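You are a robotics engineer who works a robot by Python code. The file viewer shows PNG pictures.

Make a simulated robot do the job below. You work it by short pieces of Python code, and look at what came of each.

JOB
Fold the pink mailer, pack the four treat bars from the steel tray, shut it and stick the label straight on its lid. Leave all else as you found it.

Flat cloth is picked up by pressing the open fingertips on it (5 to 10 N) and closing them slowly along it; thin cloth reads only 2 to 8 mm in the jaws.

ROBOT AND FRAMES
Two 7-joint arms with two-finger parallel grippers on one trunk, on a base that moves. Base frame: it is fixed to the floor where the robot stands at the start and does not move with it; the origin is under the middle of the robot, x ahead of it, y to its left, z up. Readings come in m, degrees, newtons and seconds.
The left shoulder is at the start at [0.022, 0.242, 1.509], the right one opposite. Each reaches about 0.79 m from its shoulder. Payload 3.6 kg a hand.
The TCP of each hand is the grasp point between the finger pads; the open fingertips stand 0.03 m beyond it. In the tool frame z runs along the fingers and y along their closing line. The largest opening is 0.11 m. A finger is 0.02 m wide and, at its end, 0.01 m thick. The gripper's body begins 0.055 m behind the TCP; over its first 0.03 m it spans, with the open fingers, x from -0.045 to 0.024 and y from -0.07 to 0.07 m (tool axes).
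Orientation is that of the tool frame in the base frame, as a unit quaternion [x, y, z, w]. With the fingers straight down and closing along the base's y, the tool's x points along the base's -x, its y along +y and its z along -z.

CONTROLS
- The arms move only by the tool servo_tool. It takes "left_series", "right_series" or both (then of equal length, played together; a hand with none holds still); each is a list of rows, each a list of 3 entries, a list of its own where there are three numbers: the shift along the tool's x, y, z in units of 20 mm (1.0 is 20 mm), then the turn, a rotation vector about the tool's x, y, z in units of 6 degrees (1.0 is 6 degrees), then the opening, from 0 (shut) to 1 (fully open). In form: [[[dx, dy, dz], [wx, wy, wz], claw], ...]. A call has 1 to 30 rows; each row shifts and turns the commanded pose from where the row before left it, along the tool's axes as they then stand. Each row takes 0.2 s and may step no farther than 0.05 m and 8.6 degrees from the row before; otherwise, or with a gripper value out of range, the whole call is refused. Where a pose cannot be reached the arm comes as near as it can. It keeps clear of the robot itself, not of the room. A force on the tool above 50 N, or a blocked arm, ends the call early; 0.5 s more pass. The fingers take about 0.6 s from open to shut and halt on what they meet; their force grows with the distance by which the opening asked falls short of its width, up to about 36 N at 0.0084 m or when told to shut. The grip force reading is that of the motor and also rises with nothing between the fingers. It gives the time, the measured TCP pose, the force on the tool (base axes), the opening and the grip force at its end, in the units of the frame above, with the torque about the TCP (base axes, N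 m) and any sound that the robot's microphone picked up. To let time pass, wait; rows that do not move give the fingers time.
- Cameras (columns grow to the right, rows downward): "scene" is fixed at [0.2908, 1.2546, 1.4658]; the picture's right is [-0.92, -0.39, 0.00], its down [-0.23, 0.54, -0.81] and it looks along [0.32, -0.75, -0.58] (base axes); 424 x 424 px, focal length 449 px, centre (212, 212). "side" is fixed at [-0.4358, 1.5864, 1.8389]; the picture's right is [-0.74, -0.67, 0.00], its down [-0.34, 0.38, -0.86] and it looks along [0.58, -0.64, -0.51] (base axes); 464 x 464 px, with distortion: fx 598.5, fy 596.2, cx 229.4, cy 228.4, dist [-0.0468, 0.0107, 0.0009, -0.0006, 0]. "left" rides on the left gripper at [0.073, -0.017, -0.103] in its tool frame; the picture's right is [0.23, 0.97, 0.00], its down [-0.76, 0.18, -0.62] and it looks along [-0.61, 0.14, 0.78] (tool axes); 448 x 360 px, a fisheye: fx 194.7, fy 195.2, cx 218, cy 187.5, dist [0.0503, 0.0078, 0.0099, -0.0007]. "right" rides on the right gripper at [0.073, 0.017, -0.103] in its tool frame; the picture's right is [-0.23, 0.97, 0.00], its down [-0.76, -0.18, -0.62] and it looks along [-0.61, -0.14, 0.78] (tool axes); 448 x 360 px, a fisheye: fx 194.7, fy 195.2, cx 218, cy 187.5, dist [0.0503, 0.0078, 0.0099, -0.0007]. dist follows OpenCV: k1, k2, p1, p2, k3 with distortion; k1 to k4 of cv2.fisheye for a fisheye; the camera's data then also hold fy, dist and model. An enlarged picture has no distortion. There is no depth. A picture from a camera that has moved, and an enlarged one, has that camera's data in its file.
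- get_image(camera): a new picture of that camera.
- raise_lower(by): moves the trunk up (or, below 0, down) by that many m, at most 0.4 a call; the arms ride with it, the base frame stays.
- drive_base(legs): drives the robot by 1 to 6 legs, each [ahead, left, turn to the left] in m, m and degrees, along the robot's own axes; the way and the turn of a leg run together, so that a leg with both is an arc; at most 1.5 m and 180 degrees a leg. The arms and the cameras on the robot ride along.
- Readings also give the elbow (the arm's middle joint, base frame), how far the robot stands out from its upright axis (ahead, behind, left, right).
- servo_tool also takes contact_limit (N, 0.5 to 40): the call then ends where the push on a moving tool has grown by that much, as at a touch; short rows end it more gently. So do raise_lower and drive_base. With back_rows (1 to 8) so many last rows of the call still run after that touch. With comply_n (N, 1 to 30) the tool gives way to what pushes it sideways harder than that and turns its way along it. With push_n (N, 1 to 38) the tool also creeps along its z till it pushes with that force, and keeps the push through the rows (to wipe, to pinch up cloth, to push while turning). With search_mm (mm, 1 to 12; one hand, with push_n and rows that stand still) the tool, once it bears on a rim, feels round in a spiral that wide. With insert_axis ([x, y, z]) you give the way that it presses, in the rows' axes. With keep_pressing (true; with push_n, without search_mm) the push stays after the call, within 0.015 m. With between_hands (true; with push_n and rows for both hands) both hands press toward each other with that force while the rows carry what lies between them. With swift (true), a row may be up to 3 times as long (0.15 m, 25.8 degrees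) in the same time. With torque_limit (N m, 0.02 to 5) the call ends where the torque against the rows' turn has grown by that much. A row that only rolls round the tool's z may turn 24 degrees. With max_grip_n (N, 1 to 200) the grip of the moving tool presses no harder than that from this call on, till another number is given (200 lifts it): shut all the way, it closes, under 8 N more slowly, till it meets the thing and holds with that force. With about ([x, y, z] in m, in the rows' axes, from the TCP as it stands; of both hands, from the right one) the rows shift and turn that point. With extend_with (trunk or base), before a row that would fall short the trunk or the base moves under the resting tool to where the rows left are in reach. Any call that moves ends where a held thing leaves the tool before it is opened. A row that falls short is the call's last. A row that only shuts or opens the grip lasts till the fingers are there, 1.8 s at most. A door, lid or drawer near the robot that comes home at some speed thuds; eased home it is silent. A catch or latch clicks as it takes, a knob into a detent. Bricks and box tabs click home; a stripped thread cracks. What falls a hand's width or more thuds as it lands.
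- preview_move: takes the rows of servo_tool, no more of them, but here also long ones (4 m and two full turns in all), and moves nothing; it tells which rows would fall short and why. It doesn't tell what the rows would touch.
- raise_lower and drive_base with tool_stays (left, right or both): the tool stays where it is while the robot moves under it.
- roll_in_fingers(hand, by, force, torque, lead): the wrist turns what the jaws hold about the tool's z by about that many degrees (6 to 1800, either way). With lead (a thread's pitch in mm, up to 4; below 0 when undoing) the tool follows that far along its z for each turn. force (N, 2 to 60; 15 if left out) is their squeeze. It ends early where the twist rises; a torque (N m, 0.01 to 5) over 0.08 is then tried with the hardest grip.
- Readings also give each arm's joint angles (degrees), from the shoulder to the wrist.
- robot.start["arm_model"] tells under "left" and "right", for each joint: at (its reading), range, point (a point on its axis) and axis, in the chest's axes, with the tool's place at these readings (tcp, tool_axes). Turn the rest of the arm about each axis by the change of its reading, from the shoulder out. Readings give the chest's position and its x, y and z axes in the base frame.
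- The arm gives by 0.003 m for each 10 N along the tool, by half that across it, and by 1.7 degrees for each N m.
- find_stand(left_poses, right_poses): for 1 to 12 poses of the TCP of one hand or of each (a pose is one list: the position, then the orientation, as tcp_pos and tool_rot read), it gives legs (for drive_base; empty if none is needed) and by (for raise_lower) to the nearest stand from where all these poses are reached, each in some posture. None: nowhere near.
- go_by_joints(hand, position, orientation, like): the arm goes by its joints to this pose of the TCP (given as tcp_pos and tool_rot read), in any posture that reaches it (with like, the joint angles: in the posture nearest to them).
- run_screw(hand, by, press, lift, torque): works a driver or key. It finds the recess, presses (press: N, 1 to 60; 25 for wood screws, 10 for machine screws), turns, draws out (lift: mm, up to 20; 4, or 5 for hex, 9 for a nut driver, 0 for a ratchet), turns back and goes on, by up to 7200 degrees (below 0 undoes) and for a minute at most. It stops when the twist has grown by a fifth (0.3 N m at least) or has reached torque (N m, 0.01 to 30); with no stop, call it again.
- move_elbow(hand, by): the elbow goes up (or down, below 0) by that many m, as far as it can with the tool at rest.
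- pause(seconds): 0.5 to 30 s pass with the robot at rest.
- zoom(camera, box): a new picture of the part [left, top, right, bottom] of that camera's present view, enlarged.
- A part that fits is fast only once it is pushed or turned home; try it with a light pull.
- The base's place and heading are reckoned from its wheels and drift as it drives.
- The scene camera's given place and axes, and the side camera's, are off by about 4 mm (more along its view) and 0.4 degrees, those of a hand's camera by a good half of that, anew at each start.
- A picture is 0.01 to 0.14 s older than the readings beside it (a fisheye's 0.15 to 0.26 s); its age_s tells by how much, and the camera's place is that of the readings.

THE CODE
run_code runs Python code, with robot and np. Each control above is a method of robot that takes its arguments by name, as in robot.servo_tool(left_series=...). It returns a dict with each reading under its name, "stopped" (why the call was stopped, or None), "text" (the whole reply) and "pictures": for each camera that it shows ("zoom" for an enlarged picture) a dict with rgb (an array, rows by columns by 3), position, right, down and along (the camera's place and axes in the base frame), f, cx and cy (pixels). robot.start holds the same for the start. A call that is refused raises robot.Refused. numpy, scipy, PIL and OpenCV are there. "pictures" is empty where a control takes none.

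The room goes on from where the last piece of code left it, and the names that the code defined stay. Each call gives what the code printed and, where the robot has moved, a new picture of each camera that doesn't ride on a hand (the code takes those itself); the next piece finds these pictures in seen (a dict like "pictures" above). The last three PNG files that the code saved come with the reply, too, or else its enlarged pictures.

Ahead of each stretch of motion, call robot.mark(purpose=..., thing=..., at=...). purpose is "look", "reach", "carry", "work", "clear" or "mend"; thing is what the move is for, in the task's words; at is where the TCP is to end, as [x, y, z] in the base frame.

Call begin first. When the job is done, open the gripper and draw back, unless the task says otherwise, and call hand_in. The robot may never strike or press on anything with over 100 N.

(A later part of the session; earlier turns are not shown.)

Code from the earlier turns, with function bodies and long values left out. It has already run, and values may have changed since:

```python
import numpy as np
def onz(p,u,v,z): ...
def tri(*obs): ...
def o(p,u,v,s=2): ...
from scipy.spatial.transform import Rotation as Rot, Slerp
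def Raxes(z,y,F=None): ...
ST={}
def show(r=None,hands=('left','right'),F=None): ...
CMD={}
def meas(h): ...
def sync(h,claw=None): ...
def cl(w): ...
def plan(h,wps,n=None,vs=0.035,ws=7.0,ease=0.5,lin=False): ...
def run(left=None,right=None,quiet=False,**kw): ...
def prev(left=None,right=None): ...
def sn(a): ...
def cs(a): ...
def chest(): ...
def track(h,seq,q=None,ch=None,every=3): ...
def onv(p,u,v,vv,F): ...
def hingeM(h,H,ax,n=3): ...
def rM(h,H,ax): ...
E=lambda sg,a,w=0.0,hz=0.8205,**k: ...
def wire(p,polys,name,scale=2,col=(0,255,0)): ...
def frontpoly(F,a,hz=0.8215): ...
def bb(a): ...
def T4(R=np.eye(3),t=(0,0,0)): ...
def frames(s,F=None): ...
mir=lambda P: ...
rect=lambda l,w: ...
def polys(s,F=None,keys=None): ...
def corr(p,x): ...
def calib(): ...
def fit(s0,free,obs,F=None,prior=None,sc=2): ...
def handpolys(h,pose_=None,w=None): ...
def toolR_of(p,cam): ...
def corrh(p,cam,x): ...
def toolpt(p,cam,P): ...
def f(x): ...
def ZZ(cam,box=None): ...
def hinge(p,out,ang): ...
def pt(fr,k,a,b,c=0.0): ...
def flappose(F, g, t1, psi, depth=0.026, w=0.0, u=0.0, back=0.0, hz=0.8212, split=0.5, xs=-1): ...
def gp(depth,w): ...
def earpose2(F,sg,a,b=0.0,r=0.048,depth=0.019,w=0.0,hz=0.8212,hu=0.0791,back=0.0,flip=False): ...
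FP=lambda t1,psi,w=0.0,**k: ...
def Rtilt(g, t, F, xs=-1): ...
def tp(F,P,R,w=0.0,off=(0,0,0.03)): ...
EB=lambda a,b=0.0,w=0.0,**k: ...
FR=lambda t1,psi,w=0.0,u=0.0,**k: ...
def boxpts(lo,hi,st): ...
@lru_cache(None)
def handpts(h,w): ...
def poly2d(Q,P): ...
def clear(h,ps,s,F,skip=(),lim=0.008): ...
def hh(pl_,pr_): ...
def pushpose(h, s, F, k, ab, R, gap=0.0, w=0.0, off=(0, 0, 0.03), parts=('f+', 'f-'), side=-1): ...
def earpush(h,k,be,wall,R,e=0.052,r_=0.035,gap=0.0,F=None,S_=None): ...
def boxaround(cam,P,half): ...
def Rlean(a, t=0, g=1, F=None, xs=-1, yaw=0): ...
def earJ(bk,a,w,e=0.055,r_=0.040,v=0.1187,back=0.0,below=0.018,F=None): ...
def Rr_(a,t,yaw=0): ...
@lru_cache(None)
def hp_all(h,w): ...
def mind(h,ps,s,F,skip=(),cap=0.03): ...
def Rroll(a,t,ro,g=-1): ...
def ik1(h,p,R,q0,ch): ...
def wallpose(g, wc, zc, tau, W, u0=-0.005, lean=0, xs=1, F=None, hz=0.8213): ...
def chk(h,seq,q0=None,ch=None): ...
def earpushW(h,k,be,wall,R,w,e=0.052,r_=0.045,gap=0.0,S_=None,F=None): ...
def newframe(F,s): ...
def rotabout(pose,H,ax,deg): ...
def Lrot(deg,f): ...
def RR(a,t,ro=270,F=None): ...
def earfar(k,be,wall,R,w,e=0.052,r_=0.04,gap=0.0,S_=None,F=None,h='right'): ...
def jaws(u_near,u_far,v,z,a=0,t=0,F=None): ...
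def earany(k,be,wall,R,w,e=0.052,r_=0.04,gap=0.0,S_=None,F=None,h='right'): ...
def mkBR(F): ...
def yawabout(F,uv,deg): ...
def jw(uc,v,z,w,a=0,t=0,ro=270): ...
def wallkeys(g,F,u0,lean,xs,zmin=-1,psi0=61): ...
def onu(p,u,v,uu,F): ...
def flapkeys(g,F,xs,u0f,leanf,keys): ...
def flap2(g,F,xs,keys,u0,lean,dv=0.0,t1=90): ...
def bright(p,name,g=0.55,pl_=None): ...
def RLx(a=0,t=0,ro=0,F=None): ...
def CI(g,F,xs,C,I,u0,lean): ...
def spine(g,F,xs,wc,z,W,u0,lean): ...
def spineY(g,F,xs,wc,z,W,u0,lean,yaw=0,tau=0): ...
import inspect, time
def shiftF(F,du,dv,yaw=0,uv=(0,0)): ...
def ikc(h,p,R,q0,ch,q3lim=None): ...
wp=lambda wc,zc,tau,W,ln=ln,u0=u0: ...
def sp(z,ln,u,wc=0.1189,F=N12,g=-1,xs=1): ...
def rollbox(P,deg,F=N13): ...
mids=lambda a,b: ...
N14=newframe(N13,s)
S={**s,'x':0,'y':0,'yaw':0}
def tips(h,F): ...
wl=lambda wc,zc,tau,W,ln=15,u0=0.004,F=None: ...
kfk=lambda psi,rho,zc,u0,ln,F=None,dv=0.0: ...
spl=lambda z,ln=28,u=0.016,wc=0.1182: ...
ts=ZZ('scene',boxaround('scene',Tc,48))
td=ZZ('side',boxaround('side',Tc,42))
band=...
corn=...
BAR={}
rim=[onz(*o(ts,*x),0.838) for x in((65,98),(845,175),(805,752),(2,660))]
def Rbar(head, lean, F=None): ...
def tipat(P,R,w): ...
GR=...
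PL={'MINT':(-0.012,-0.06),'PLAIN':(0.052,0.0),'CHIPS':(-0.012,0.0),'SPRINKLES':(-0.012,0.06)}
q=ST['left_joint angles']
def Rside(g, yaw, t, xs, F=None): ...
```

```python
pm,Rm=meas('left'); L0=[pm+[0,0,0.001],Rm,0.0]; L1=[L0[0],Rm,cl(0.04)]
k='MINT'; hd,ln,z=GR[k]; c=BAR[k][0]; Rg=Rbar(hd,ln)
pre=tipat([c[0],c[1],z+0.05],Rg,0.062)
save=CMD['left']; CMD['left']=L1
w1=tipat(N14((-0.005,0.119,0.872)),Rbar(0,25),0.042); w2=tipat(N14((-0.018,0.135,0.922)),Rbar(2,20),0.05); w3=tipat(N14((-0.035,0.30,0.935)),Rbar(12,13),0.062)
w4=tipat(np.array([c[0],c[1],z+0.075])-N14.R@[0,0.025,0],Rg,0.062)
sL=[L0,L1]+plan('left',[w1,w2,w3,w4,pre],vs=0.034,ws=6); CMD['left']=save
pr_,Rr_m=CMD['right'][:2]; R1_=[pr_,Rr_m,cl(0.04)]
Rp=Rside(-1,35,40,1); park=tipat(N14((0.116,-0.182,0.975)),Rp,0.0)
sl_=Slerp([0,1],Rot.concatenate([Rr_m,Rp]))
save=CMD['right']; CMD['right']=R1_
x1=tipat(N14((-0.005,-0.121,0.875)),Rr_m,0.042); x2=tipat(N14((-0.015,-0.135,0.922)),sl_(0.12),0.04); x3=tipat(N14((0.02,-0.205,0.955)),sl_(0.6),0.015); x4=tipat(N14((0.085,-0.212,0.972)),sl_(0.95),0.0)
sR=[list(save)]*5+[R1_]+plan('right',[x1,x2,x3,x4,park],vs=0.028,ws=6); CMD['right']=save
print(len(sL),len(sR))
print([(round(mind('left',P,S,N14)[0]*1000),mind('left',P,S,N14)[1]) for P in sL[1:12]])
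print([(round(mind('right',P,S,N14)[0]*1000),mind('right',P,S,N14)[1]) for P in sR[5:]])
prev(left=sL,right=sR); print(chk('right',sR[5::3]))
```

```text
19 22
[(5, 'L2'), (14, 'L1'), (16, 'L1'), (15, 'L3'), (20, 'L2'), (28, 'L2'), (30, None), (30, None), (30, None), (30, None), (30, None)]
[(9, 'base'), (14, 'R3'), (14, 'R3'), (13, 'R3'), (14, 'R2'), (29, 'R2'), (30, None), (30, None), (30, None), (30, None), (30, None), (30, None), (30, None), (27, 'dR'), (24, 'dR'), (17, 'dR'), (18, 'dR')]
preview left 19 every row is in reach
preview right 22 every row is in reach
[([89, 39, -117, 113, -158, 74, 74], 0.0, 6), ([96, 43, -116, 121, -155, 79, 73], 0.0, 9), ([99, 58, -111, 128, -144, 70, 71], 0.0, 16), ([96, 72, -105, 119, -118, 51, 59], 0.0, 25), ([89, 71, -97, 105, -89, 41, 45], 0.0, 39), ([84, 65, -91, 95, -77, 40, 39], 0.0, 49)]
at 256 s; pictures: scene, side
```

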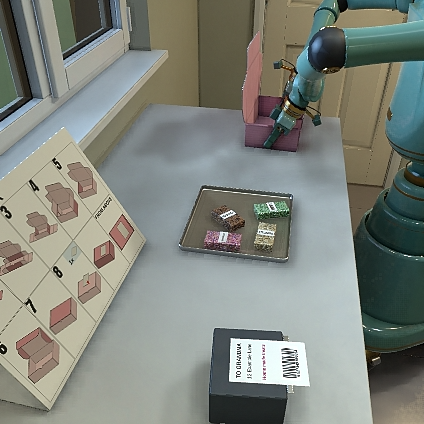

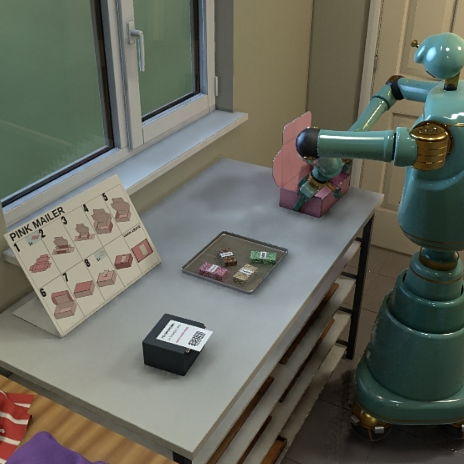

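```python
sR=sR[1:6]+[R1_]+sR[6:]
robot.mark(purpose='reach',thing='mint treat bar',at=[float(x) for x in sL[-1][0]])
r=run(left=sL,right=sR,quiet=True,max_grip_n=200); show(F=N14); print(r.get('heard'))
for h in('left','right'): print((meas(h)[0]-CMD[h][0])@N14.R)
def barpolys():
    out=[]
    for k,(c,a) in BAR.items():
        e=np.array([cs(a),sn(a),0]); f_=np.array([-sn(a),cs(a),0]); out.append([c+e*i*0.0385+f_*j*0.0195 for i,j in((1,1),(1,-1),(-1,-1),(-1,1),(1,1))])
    return out
pl=ZZ('left'); bright(pl,'l.png',0.8,barpolys()+handpolys('left'))
pd=ZZ('side',boxaround('side',N14((0.02,0,0.92)),65)); wire(pd,polys(S,N14),'b.png')
ps=ZZ('scene',boxaround('scene',N14((0.02,0,0.92)),70)); wire(ps,polys(S,N14),'a.png')
```

```text
t 262.2 stopped: None
  left tcp(box) [-0.0468  0.4663  0.9098] F [ 0.0984 -0.0178 -0.6   ] T [ 0.0161 -0.0232 -0.03  ] w 0.0624 gf 0.1 
     q [105.6, 69.1, -123.6, 104.5, 98.8, -71.2, 79.4] elbow [0.2395, 0.4261, 1.2201]
  right tcp(box) [ 0.1037 -0.1993  0.9969] F [0.3666 0.3401 0.7   ] T [0.0116 0.0081 0.    ] w 0.0 gf 28.3 
     q [86.0, 62.2, -93.7, 93.7, -76.3, 37.6, 41.7] elbow [0.4957, -0.5686, 1.1846]
None
[-0.0008 -0.0002  0.0011]
[0.0009 0.0015 0.0026]
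at 262 s; pictures: scene, side, l.png, b.png, a.png
```

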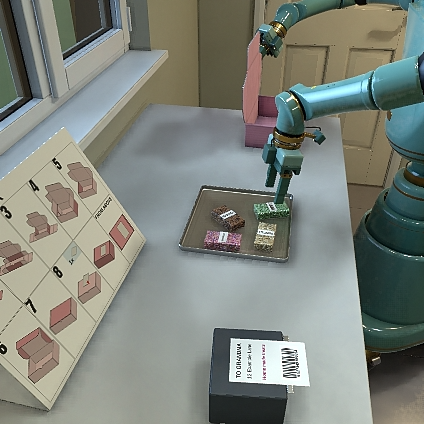

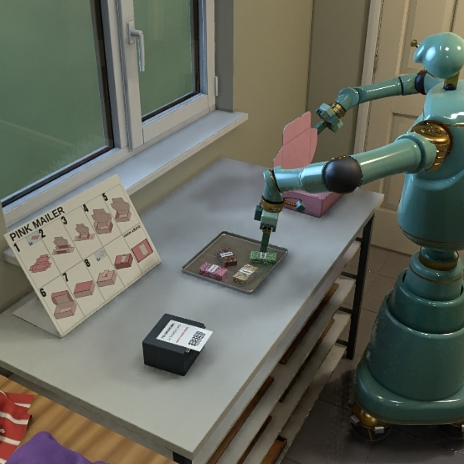

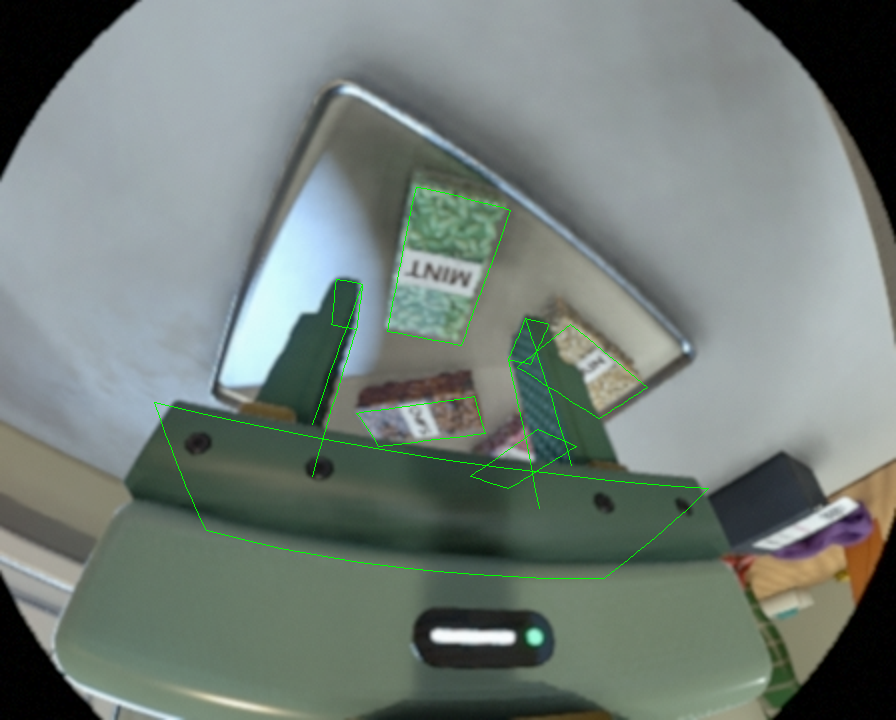

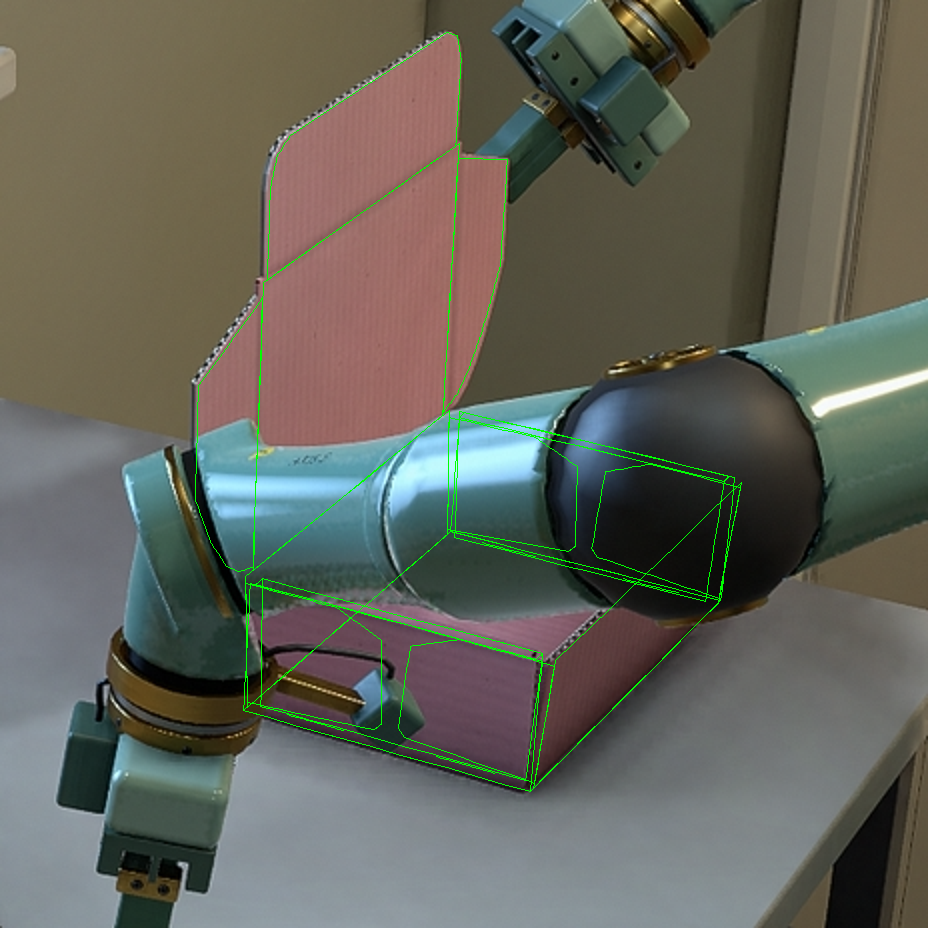

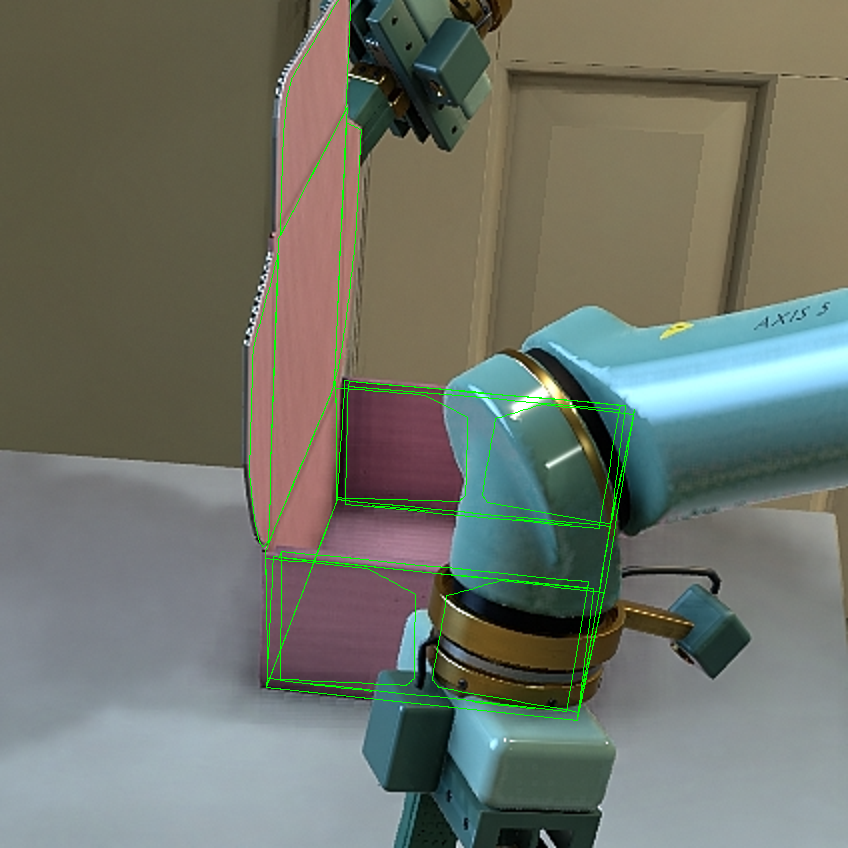

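```python
def grab(k,w_open):
    hd,ln,z=GR[k]; c=BAR[k][0]; P=tipat([c[0],c[1],z],Rbar(hd,ln),w_open); return P
def carryseq(k):
    hd,ln,z=GR[k]; c=BAR[k][0]; cu=N14.inv(c); u,v=PL[k]; dz=0.0003
    uu=min(u,0.012)
    w=[tipat([c[0],c[1],z+0.035],Rbar(hd,ln),0),tipat(N14((cu[0]*0.7+uu*0.3-0.008,cu[1]-0.10,z+0.088)),Rbar(hd*0.7,ln),0),
       tipat(N14((uu-0.005,0.19,z+0.108)),Rbar(hd*0.08,ln),0),tipat(N14((uu*0.5+u*0.5-0.002,min(v+0.035,0.075),z+0.098)),Rbar(0,ln),0),tipat(N14((u,v,z+0.045)),Rbar(0,ln),0),tipat(N14((u,v,z+dz)),Rbar(0,ln),0)]
    return plan('left',w,vs=0.036,ws=6)
k='MINT'; P=grab(k,0.062); seq=plan('left',[P],vs=0.022)+[[P[0],P[1],0.0]]
robot.mark(purpose='reach',thing='mint treat bar',at=[float(x) for x in P[0]])
r=run(left=seq,quiet=True,max_grip_n=12); show(hands=('left',),F=N14)
if 0.033<ST['left_gripper_width']<0.045 and not r['stopped']:
    seq=carryseq(k); print(len(seq),[(round(mind('left',[x[0],x[1],cl(0.04)],S,N14)[0]*1000)) for x in seq],min(hh(x,CMD['right']) for x in seq[-8:])); prev(left=seq)
    print([tuple(N14.inv(x[0]+x[1].apply([0,0,0.03])).round(3)[1:]) for x in seq])
```

```text
t 265.5 stopped: None
  left tcp(box) [-0.0469  0.4666  0.8592] F [-0.5277 -0.1076  1.8   ] T [ 0.0161 -0.0232  0.01  ] w 0.0414 gf 10.0 
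     q [96.4, 66.3, -121.7, 99.9, 92.7, -63.6, 78.4] elbow [0.2511, 0.424, 1.2018]
22 [30, 30, 30, 30, 30, 30, 30, 30, 30, 30, 30, 30, 30, 30, 30, 30, 30, 30, 28, 19, 19, 7] 0.11
preview left 22 every row is in reach
[(np.float64(0.468), np.float64(0.848)), (np.float64(0.468), np.float64(0.865)), (np.float64(0.459), np.float64(0.881)), (np.float64(0.435), np.float64(0.896)), (np.float64(0.402), np.float64(0.908)), (np.float64(0.368), np.float64(0.917)), (np.float64(0.336), np.float64(0.923)), (np.float64(0.302), np.float64(0.928)), (np.float64(0.266), np.float64(0.933)), (np.float64(0.229), np.float64(0.936)), (np.float64(0.192), np.float64(0.937)), (np.float64(0.154), np.float64(0.937)), (np.float64(0.114), np.float64(0.936)), (np.float64(0.074), np.float64(0.935)), (np.float64(0.038), np.float64(0.933)), (np.float64(0.006), np.float64(0.931)), (np.float64(-0.019), np.float64(0.928)), (np.float64(-0.04), np.float64(0.917)), (np.float64(-0.056), np.float64(0.89)), (np.float64(-0.06), np.float64(0.867)), (np.float64(-0.06), np.float64(0.847)), (np.float64(-0.06), np.float64(0.829))]
at 265 s; pictures: scene, side
```

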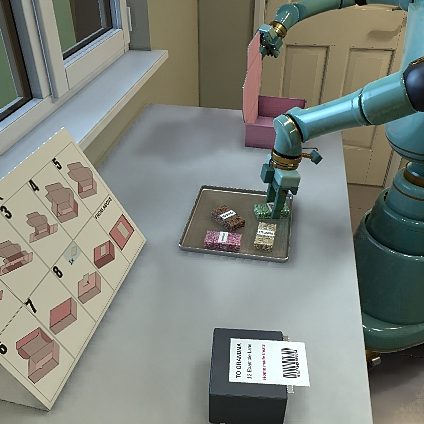

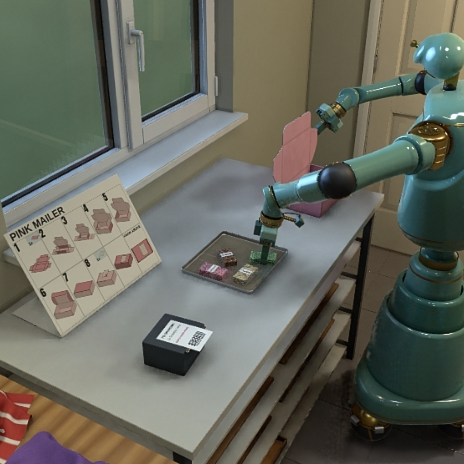

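```python
PL={'MINT':(-0.013,-0.062),'PLAIN':(0.052,0.0),'CHIPS':(-0.013,0.0),'SPRINKLES':(-0.013,0.062)}
def soft(seq,d=0.005):
    e=seq[-1]; return seq[:-1]+[[e[0]+[0,0,d],e[1],e[2]],e]
seq=soft(carryseq('MINT'))
robot.mark(purpose='carry',thing='mint treat bar',at=[float(x) for x in seq[-1][0]])
r=run(left=seq,quiet=True); show(hands=('left',),F=N14); print(r.get('heard'),(meas('left')[0]-CMD['left'][0])@N14.R)
pl=ZZ('left'); bright(pl,'l.png',0.7,polys(S,N14,['base','F','L2','R2']))
```

```text
t 268.2 stopped: stopped in row 12 (left hand): the held thing left the tool; the commanded pose is now the measured one
  left tcp(box) [-0.0283  0.2325  0.9672] F [-0.027   0.4114  0.6   ] T [-0.0009 -0.0608  0.01  ] w 0.0294 gf 0.0 
     q [106.9, 39.3, -114.3, 112.4, 105.7, -81.6, 100.5] elbow [0.3787, 0.3527, 1.2516]
None [0. 0. 0.]
at 268 s; pictures: scene, side, l.png
```

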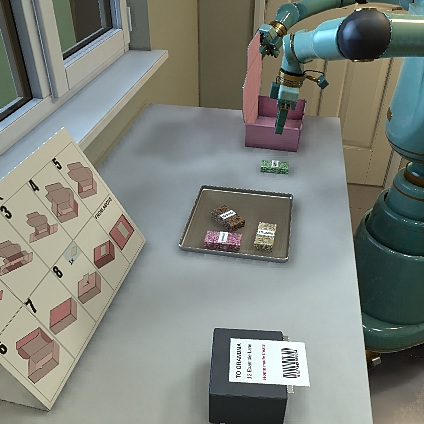

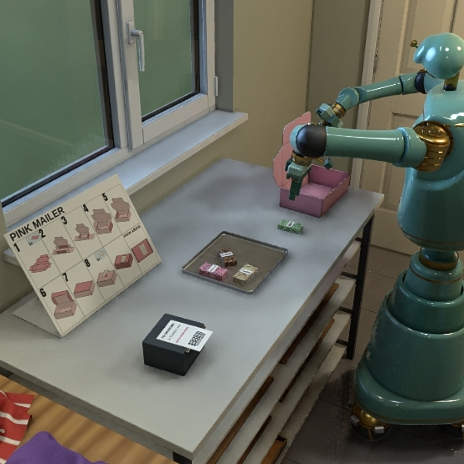

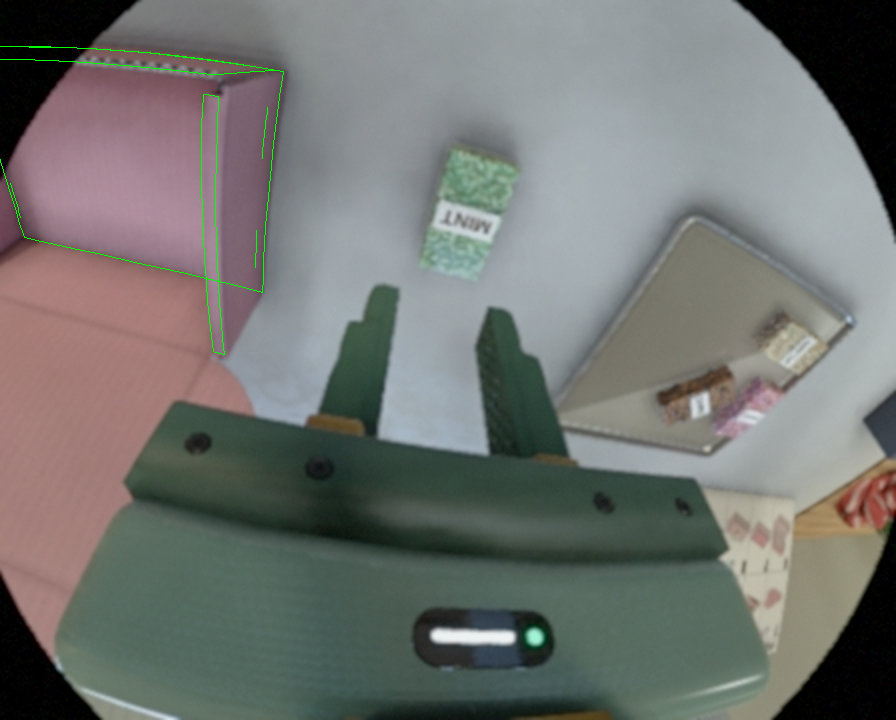

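```python
print(r['text'])
Tc=N14((-0.03,0.245,0.835))
ts=ZZ('scene',boxaround('scene',Tc,22)); td=ZZ('side',boxaround('side',Tc,22))
bright(ts,'a.png',0.85); bright(td,'b.png',0.85); pl=ZZ('left',[180,60,290,170]); bright(pl,'l.png',0.8)
```

```text
t: 268.2
left_tcp_pos: [0.5698, 0.1435, 0.9672]
left_tool_rot: [-0.135, 0.988, 0.012, 0.068]
left_force: [-0.1, 0.4, 0.6]
left_ft_torque: [0.01, -0.06, 0.01]
left_gripper_width: 0.0294
left_finger_force: 0.0
left_joint angles: [106.9, 39.3, -114.3, 112.4, 105.7, -81.6, 100.5]
left_elbow: [0.3787, 0.3527, 1.2516]
right_tcp_pos: [0.7749, -0.2565, 0.9957]
right_tool_rot: [0.885, -0.194, 0.092, -0.413]
right_force: [0.3, -0.4, -0.5]
right_ft_torque: [-0.03, -0.02, 0.0]
right_gripper_width: 0.0
right_finger_force: 28.4
right_joint angles: [87.8, 62.3, -96.0, 93.9, -74.9, 36.7, 41.4]
right_elbow: [0.4976, -0.5665, 1.188]
left joints allow a turn about the tool's z of: [280.0, -80.0]
trunk travel left (down, up): [-0.333, 0.43]
robot x, y, heading: [0.1584, -0.1263, 12.9]
stands out: [0.596, 0.291, 0.491, 0.57]
chest position: [0.2028, -0.117, 1.2188]
chest axes: [[0.9685, 0.2185, -0.1193], [-0.2201, 0.9755, -0.0006], [0.1162, 0.0269, 0.9929]]
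stops so far: 1, the hardest at 100 N
stopped in row 12 (left hand): the held thing left the tool; the commanded pose is now the measured one
at 270 s; pictures: a.png, b.png, l.png
```

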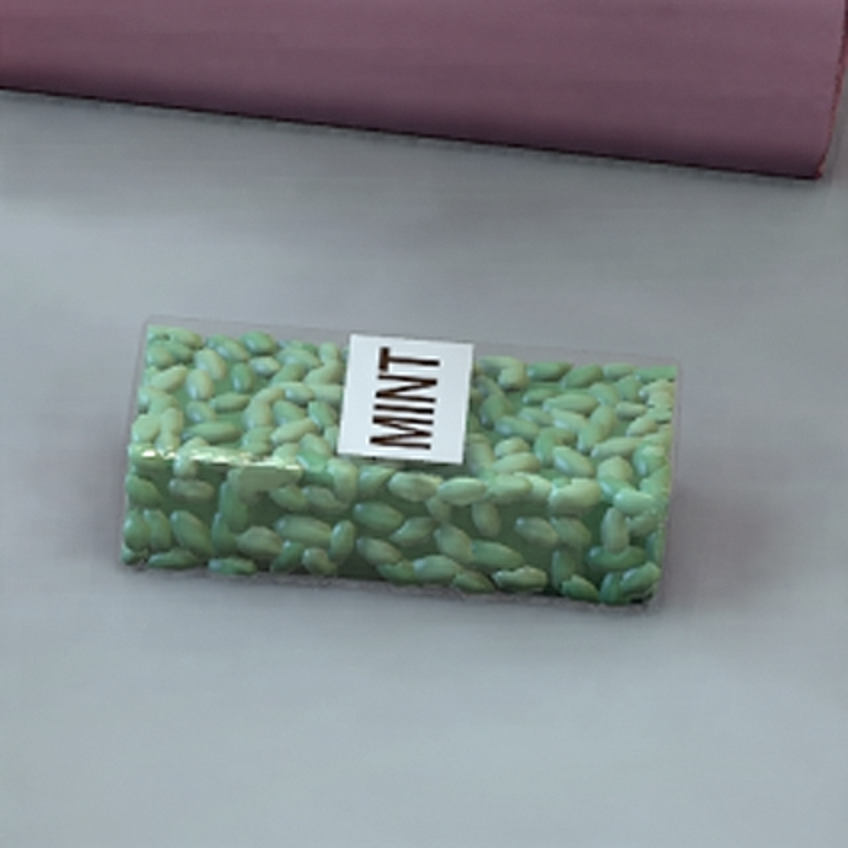

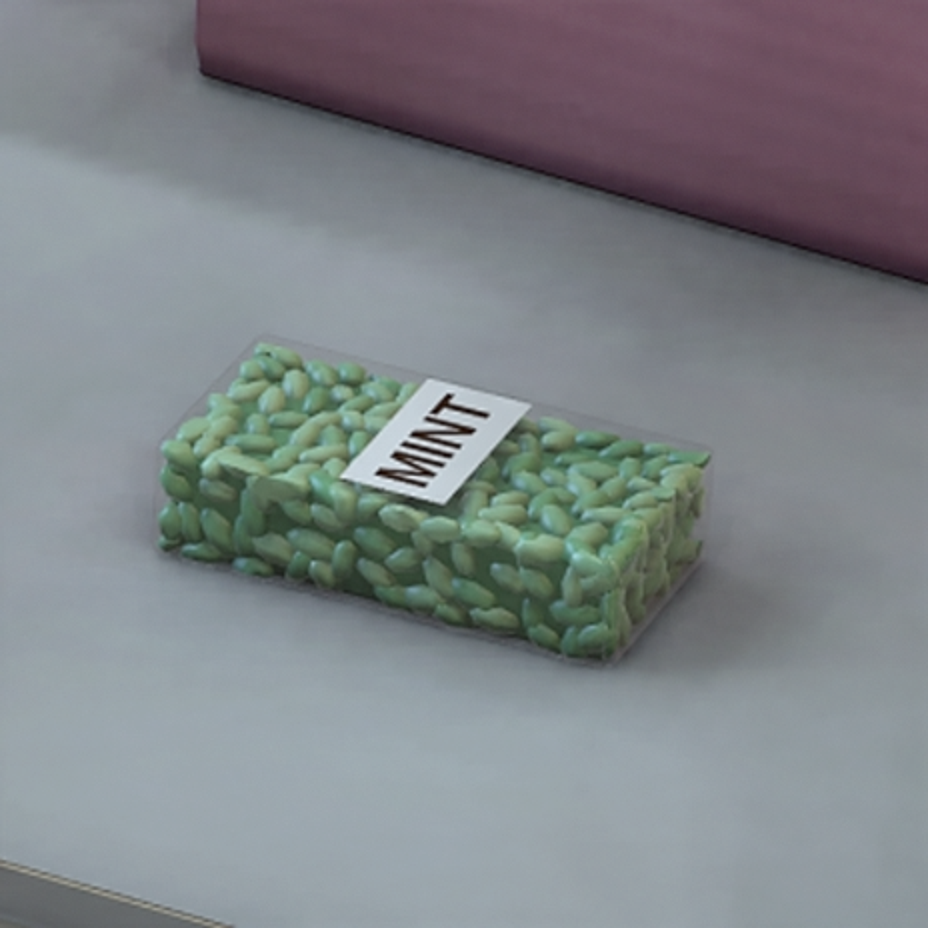

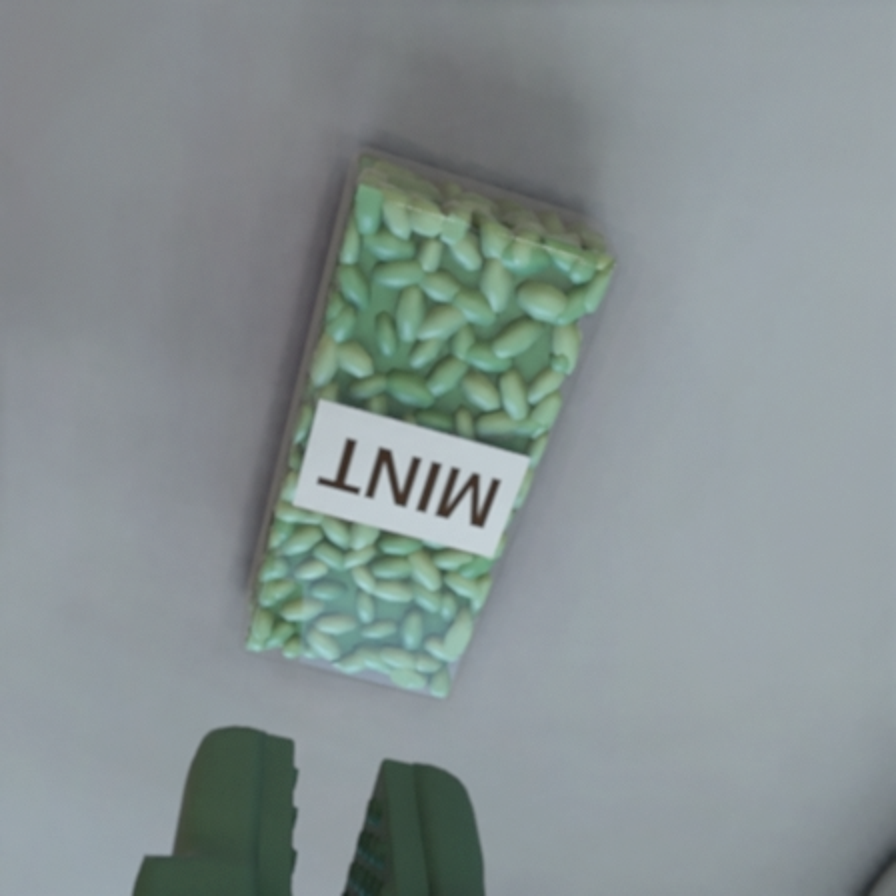

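```python
T=[tri(o(ts,*a),o(td,*b),o(pl,*c)) for a,b,c in zip([(351,335),(473,345),(461,464),(338,453)],[(429,379),(530,404),(443,504),(341,478)],[(293,504),(320,400),(529,458),(494,557)])]
print(T)
zt=np.mean([t[0][2] for t in T]); c=np.mean([t[0] for t in T],0)
W_=np.array([onz(*o(ts,*x),zt) for x in((147,318),(681,358),(667,493),(128,449))]); W2=np.array([onz(*o(pl,*x),zt) for x in((246,650),(356,180),(615,261),(447,698))])
for X in(W_,W2):
    print(X.mean(0).round(4),[round(np.linalg.norm(X[i]-X[(i+1)%4]),4) for i in range(4)],np.degrees(np.arctan2(*(X[0]-X[1]+X[3]-X[2])[[1,0]])))
print(tri(o(ts,120,570),o(td,152,556)),tri(o(ts,660,612),o(td,613,668)),N14.inv(c))
```

```text
[(array([0.5833, 0.143 , 0.8403]), [0.0009, 0.0005, 0.0012]), (array([0.566 , 0.1388, 0.8405]), [0.0006, 0.0007, 0.0012]), (array([0.5575, 0.1732, 0.8401]), [0.0007, 0.0007, 0.0012]), (array([0.5745, 0.1778, 0.8403]), [0.0009, 0.0005, 0.0012])]
[0.5708 0.1588 0.8403] [np.float64(0.0788), np.float64(0.0407), np.float64(0.0776), np.float64(0.0399)] 14.554055502106142
[0.5684 0.1572 0.8403] [np.float64(0.0775), np.float64(0.0396), np.float64(0.0771), np.float64(0.0388)] 14.63331720505
(array([0.6033, 0.1887, 0.82  ]), [0.0005, 0.0005]) (array([0.5278, 0.1675, 0.8197]), [0.0002, 0.0002]) [-0.0251  0.2468  0.8403]
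at 270 s; pictures: none, as the robot has not moved
```

```python
sync('right',0.0); sync('left',0.0)
BAR['MINT']=(np.array([0.5697,0.158,0.8403]),14.6); GR['MINT']=(14.6-N14.deg,5,0.8228)
P=grab('MINT',0.06); Pa=[P[0]+[0,0,0.04],P[1],cl(0.06)]
seq=soft(plan('left',[Pa,P],vs=0.028),0.004)+[[P[0],P[1],cl(0.0345)]]
robot.mark(purpose='mend',thing='mint treat bar',at=[float(x) for x in P[0]])
r=run(left=seq,quiet=True,max_grip_n=200); show(hands=('left',),F=N14); print(r.get('heard'),(meas('left')[0]-CMD['left'][0])@N14.R)
p1=ZZ('left',[150,70,290,210]); bright(p1,'a.png',0.8)
```

```text
t 272.2 stopped: None
  left tcp(box) [-0.0266  0.2455  0.8512] F [-0.0719  0.7245 -0.1   ] T [0.0349 0.0242 0.02  ] w 0.0412 gf 28.9 
     q [91.2, 37.3, -115.8, 101.4, 93.2, -71.6, 92.6] elbow [0.3838, 0.3426, 1.1784]
None [ 0.0019 -0.0011 -0.0015]
at 272 s; pictures: scene, side, a.png
```

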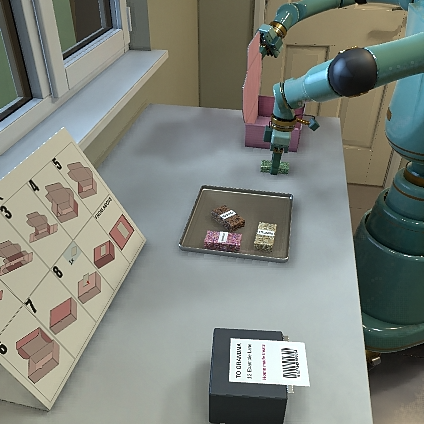

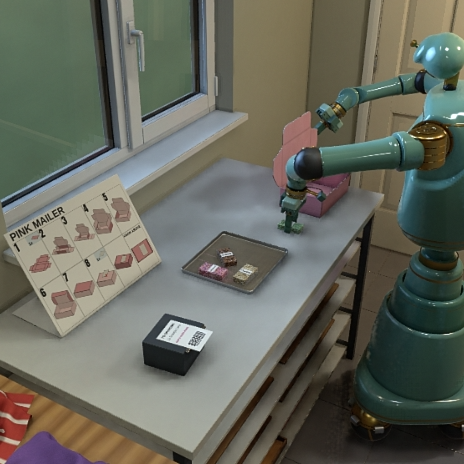

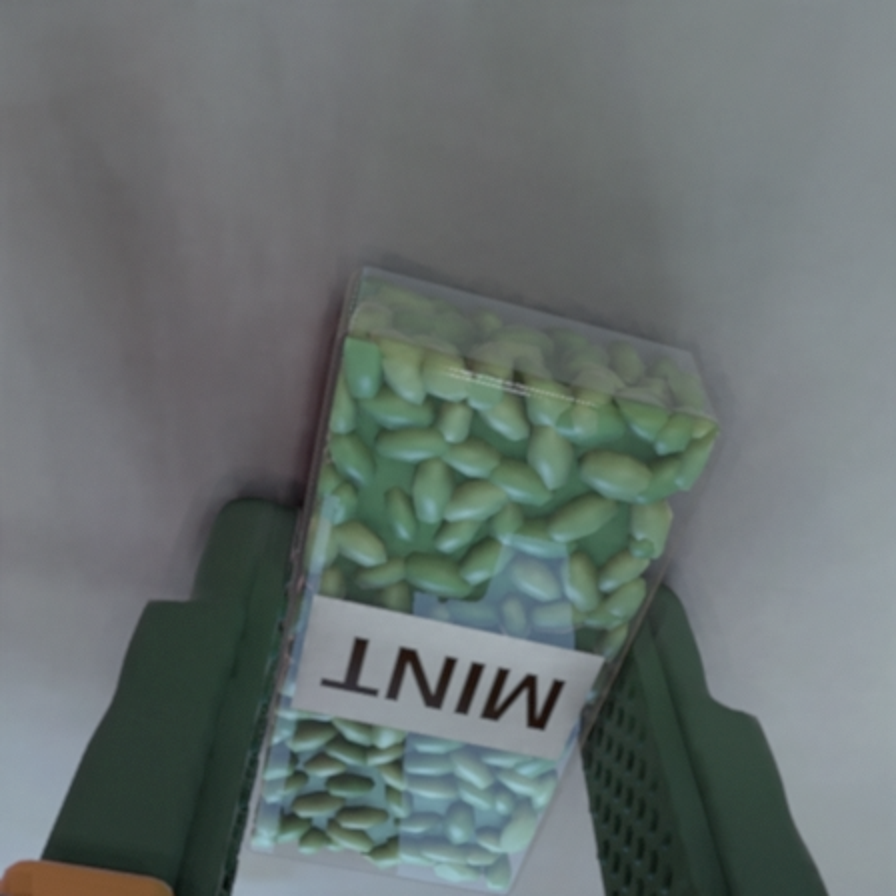

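```python
cw=CMD['left'][2]; hd,ln,z=GR['MINT']; c=BAR['MINT'][0]; cu=N14.inv(c)
seq=plan('left',[tipat([c[0],c[1],z+0.03],Rbar(hd,ln),cw*.11),tipat(N14((cu[0]+0.003,cu[1]-0.02,z+0.075)),Rbar(hd*.6,ln),cw*.11)],vs=0.03)
robot.mark(purpose='carry',thing='mint treat bar',at=[float(x) for x in N14((-0.013,-0.062,0.855))])
r=run(left=seq,quiet=True); show(hands=('left',),F=N14); print(r.get('heard'))
p2=ZZ('left',[150,70,290,210]); bright(p2,'b.png',0.8)
```

```text
t 273.6 stopped: None
  left tcp(box) [-0.024   0.2271  0.9264] F [ 0.2411  0.7693 -1.    ] T [ 0.0411  0.0027 -0.02  ] w 0.0412 gf 28.7 
     q [100.3, 37.2, -113.5, 107.2, 103.4, -79.2, 95.0] elbow [0.3883, 0.3469, 1.2219]
None
at 274 s; pictures: scene, side, b.png
```

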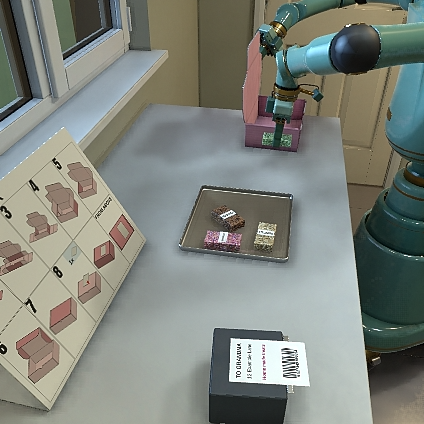

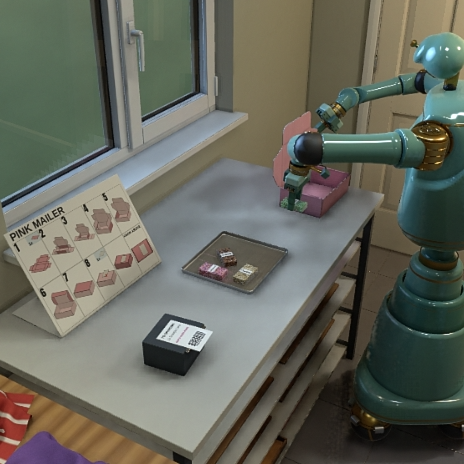

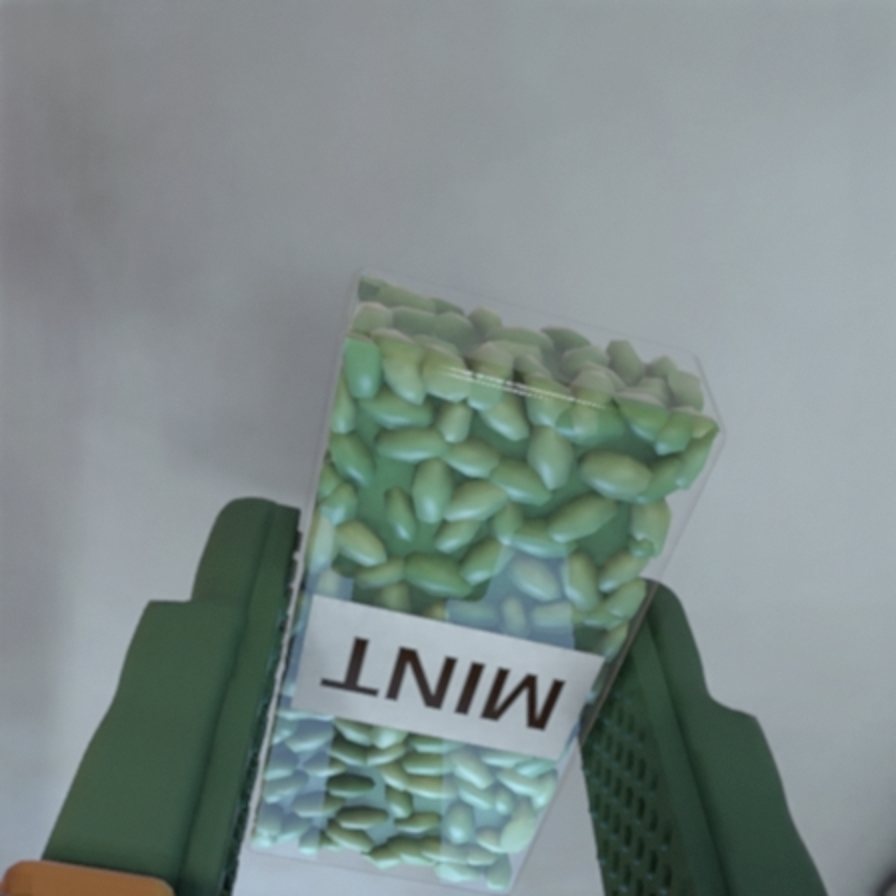

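```python
def intobox(k,zt,ln,cw,pre=()):
    u,v=PL[k]; uu=min(u,0.012)
    return list(pre)+[tipat(N14((uu-0.005,0.165,0.921)),Rbar(0,ln),cw),tipat(N14((uu*0.5+u*0.5-0.002,min(v+0.035,0.075),0.918)),Rbar(0,ln),cw),tipat(N14((u,v,0.87)),Rbar(0,ln),cw),tipat(N14((u,v,zt)),Rbar(0,ln),cw)]
seq=soft(plan('left',intobox('MINT',0.8248,5,cw*.11),vs=0.034,ws=6),0.004)
print([tuple(float(a) for a in N14.inv(x[0]+x[1].apply([0,0,0.03])).round(3)[1:]) for x in seq]); prev(left=seq)
r=run(left=seq,quiet=True); show(hands=('left',),F=N14); print(r.get('heard'),(meas('left')[0]-CMD['left'][0])@N14.R)
pl=ZZ('left'); bright(pl,'l.png',0.7,polys(S,N14,['base','F','L2','R2']))
```

```text
[(0.212, 0.905), (0.193, 0.914), (0.171, 0.921), (0.143, 0.921), (0.112, 0.921), (0.077, 0.921), (0.042, 0.92), (0.01, 0.919), (-0.017, 0.918), (-0.04, 0.911), (-0.058, 0.885), (-0.062, 0.861), (-0.062, 0.841), (-0.062, 0.829), (-0.062, 0.825)]
preview left 15 every row is in reach
t 277.0 stopped: None
  left tcp(box) [-0.0128 -0.062   0.8565] F [ 1.1537  0.1973 -0.3   ] T [-0.0134 -0.0179  0.    ] w 0.0412 gf 27.9 
     q [85.3, -15.8, -112.0, 57.0, 107.8, -79.0, 97.1] elbow [0.4697, 0.0739, 1.1513]
None [ 0.0028 -0.      0.0018]
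at 277 s; pictures: scene, side, l.png
```

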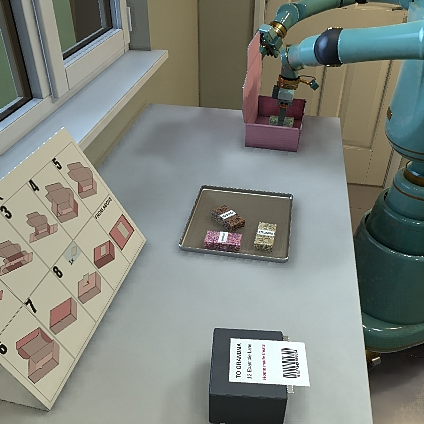

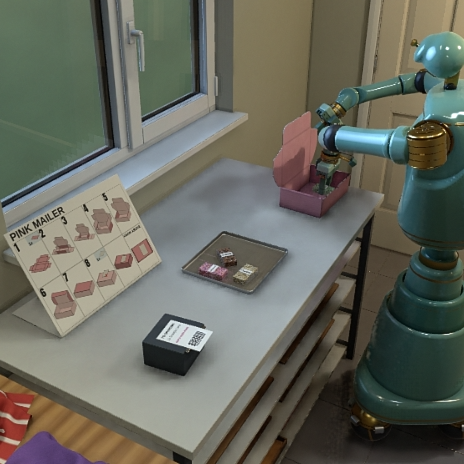

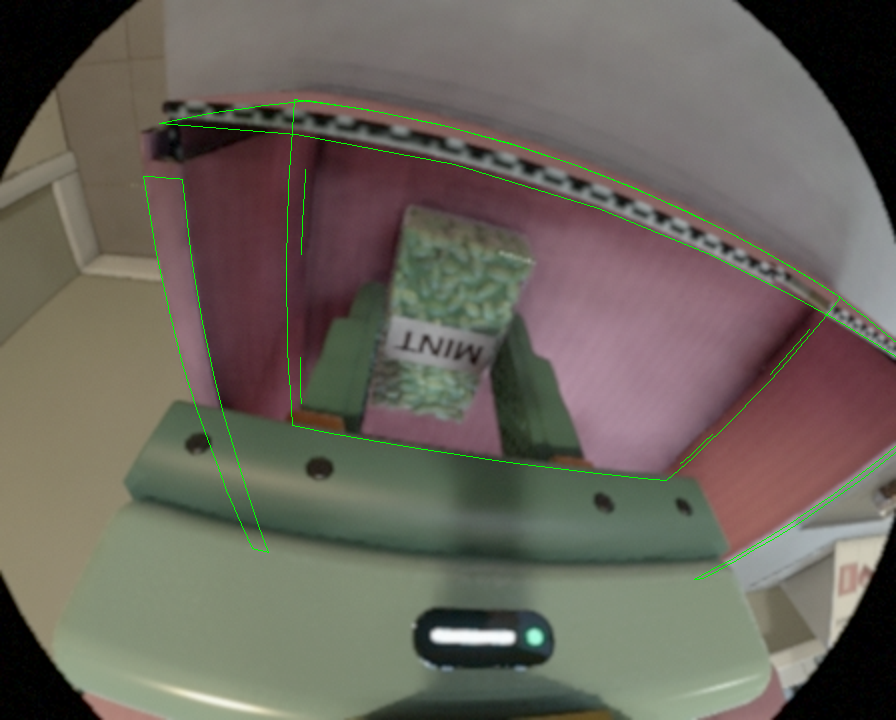

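```python
GR['PLAIN']=(GR['PLAIN'][0],15,0.8285); GR['CHIPS']=(GR['CHIPS'][0],5,0.8272)
def release_and_fetch(k,w_rel,w_open,dz=0.0):
    p,R,c_=CMD['left']; p=p+[0,0,dz]; head=([[p,R,c_]] if dz else [])+[[p,R,cl(w_rel)]]
    save=CMD['left']; CMD['left']=head[-1]
    t=N14.inv(p+R.apply([0,0,0.03])); hd,ln,z=GR[k]; c=BAR[k][0]; cu=N14.inv(c); R1=Rbar(0,ln); uu=min(t[0],0.01)
    w=[tipat(N14((t[0],t[1],0.866)),R,w_rel),tipat(N14(((t[0]+uu)/2,min(t[1]+0.025,0.075),0.912)),R,w_rel),tipat(N14((uu,0.165,0.918)),Rbar(hd*0.05,ln),w_rel),
       tipat(N14((cu[0]*0.8+uu*0.2,cu[1]-0.10,0.90)),Rbar(hd*0.8,ln),w_open),tipat([c[0],c[1],0.866],Rbar(hd,ln),w_open)]
    s=head+plan('left',w,vs=0.038,ws=6); CMD['left']=save; return s
seq=release_and_fetch('PLAIN',0.052,0.099,dz=-0.0025)
print(len(seq),[(round(mind('left',x,S,N14)[0]*1000)) for x in seq]); prev(left=seq)
robot.mark(purpose='reach',thing='plain treat bar',at=[float(x) for x in grab('PLAIN',0.099)[0]])
r=run(left=seq,quiet=True); show(hands=('left',),F=N14); print(r.get('heard'),(meas('left')[0]-CMD['left'][0])@N14.R)
def barpolys():
    out=[]
    for k,(c,a) in BAR.items():
        e=np.array([cs(a),sn(a),0]); f_=np.array([-sn(a),cs(a),0]); out.append([c+e*i*0.039+f_*j*0.02 for i,j in((1,1),(1,-1),(-1,-1),(-1,1),(1,1))])
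    return out
pl=ZZ('left'); bright(pl,'l.png',0.8,barpolys()+handpolys('left',grab('PLAIN',0.099))[:4])
```

```text
25 [1, 1, 11, 11, 21, 30, 30, 30, 30, 22, 27, 24, 30, 30, 30, 30, 30, 30, 30, 30, 30, 30, 30, 30, 30]
preview left 25 every row is in reach
t 282.7 stopped: None
  left tcp(box) [-0.0491  0.5771  0.8955] F [-0.7601 -0.2687  0.3   ] T [-0.0036 -0.0197  0.02  ] w 0.0996 gf 0.0 
     q [98.2, 79.6, -117.7, 91.0, 102.3, -57.1, 26.3] elbow [0.185, 0.4343, 1.2052]
None [0.0004 0.0032 0.0005]
at 283 s; pictures: scene, side, l.png
```

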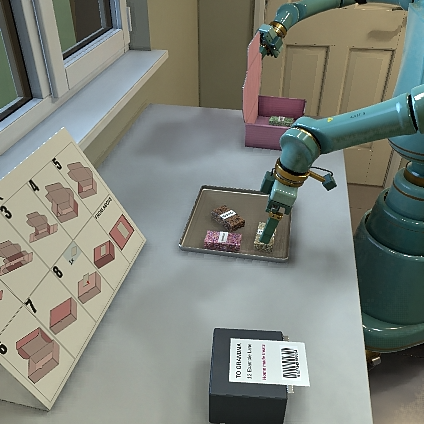

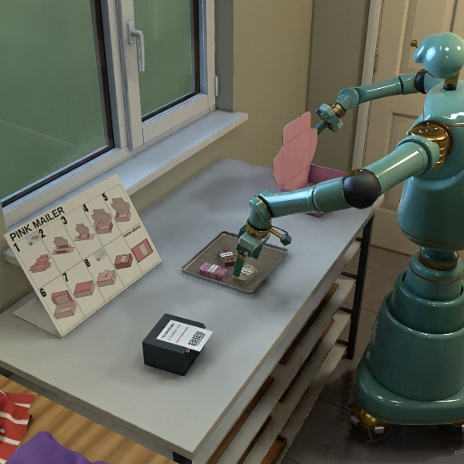

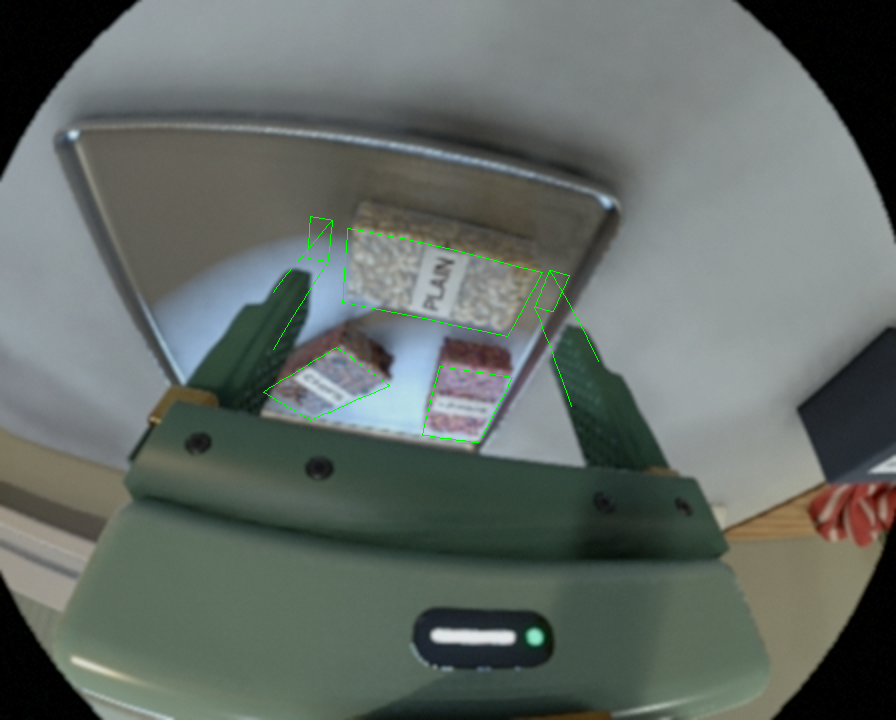

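```python
pz=ZZ('left',[190,130,300,240]); bright(pz,'a.png',0.8,barpolys())
P=grab('PLAIN',0.095); P[0]=P[0]-N14.R@np.array([0,0.0025,0])
seq=soft(plan('left',[P],vs=0.022),0.004)+[[P[0],P[1],cl(0.0725)]]
r=run(left=seq,quiet=True); show(hands=('left',),F=N14); print(r.get('heard'),(meas('left')[0]-CMD['left'][0])@N14.R,tips('left',N14))
p1=ZZ('left'); bright(p1,'l.png',0.8)
```

```text
t 284.5 stopped: None
  left tcp(box) [-0.0492  0.5705  0.8547] F [0.3574 0.8499 2.3   ] T [-0.0367 -0.034   0.03  ] w 0.0791 gf 25.2 
     q [94.9, 75.6, -122.3, 88.1, 98.9, -47.8, 26.0] elbow [0.197, 0.434, 1.2018]
None [ 0.0003 -0.0009 -0.0028] [array([-0.0419,  0.6102,  0.0045]), array([-0.0409,  0.5311,  0.0044])]
at 285 s; pictures: scene, side, a.png, l.png
```

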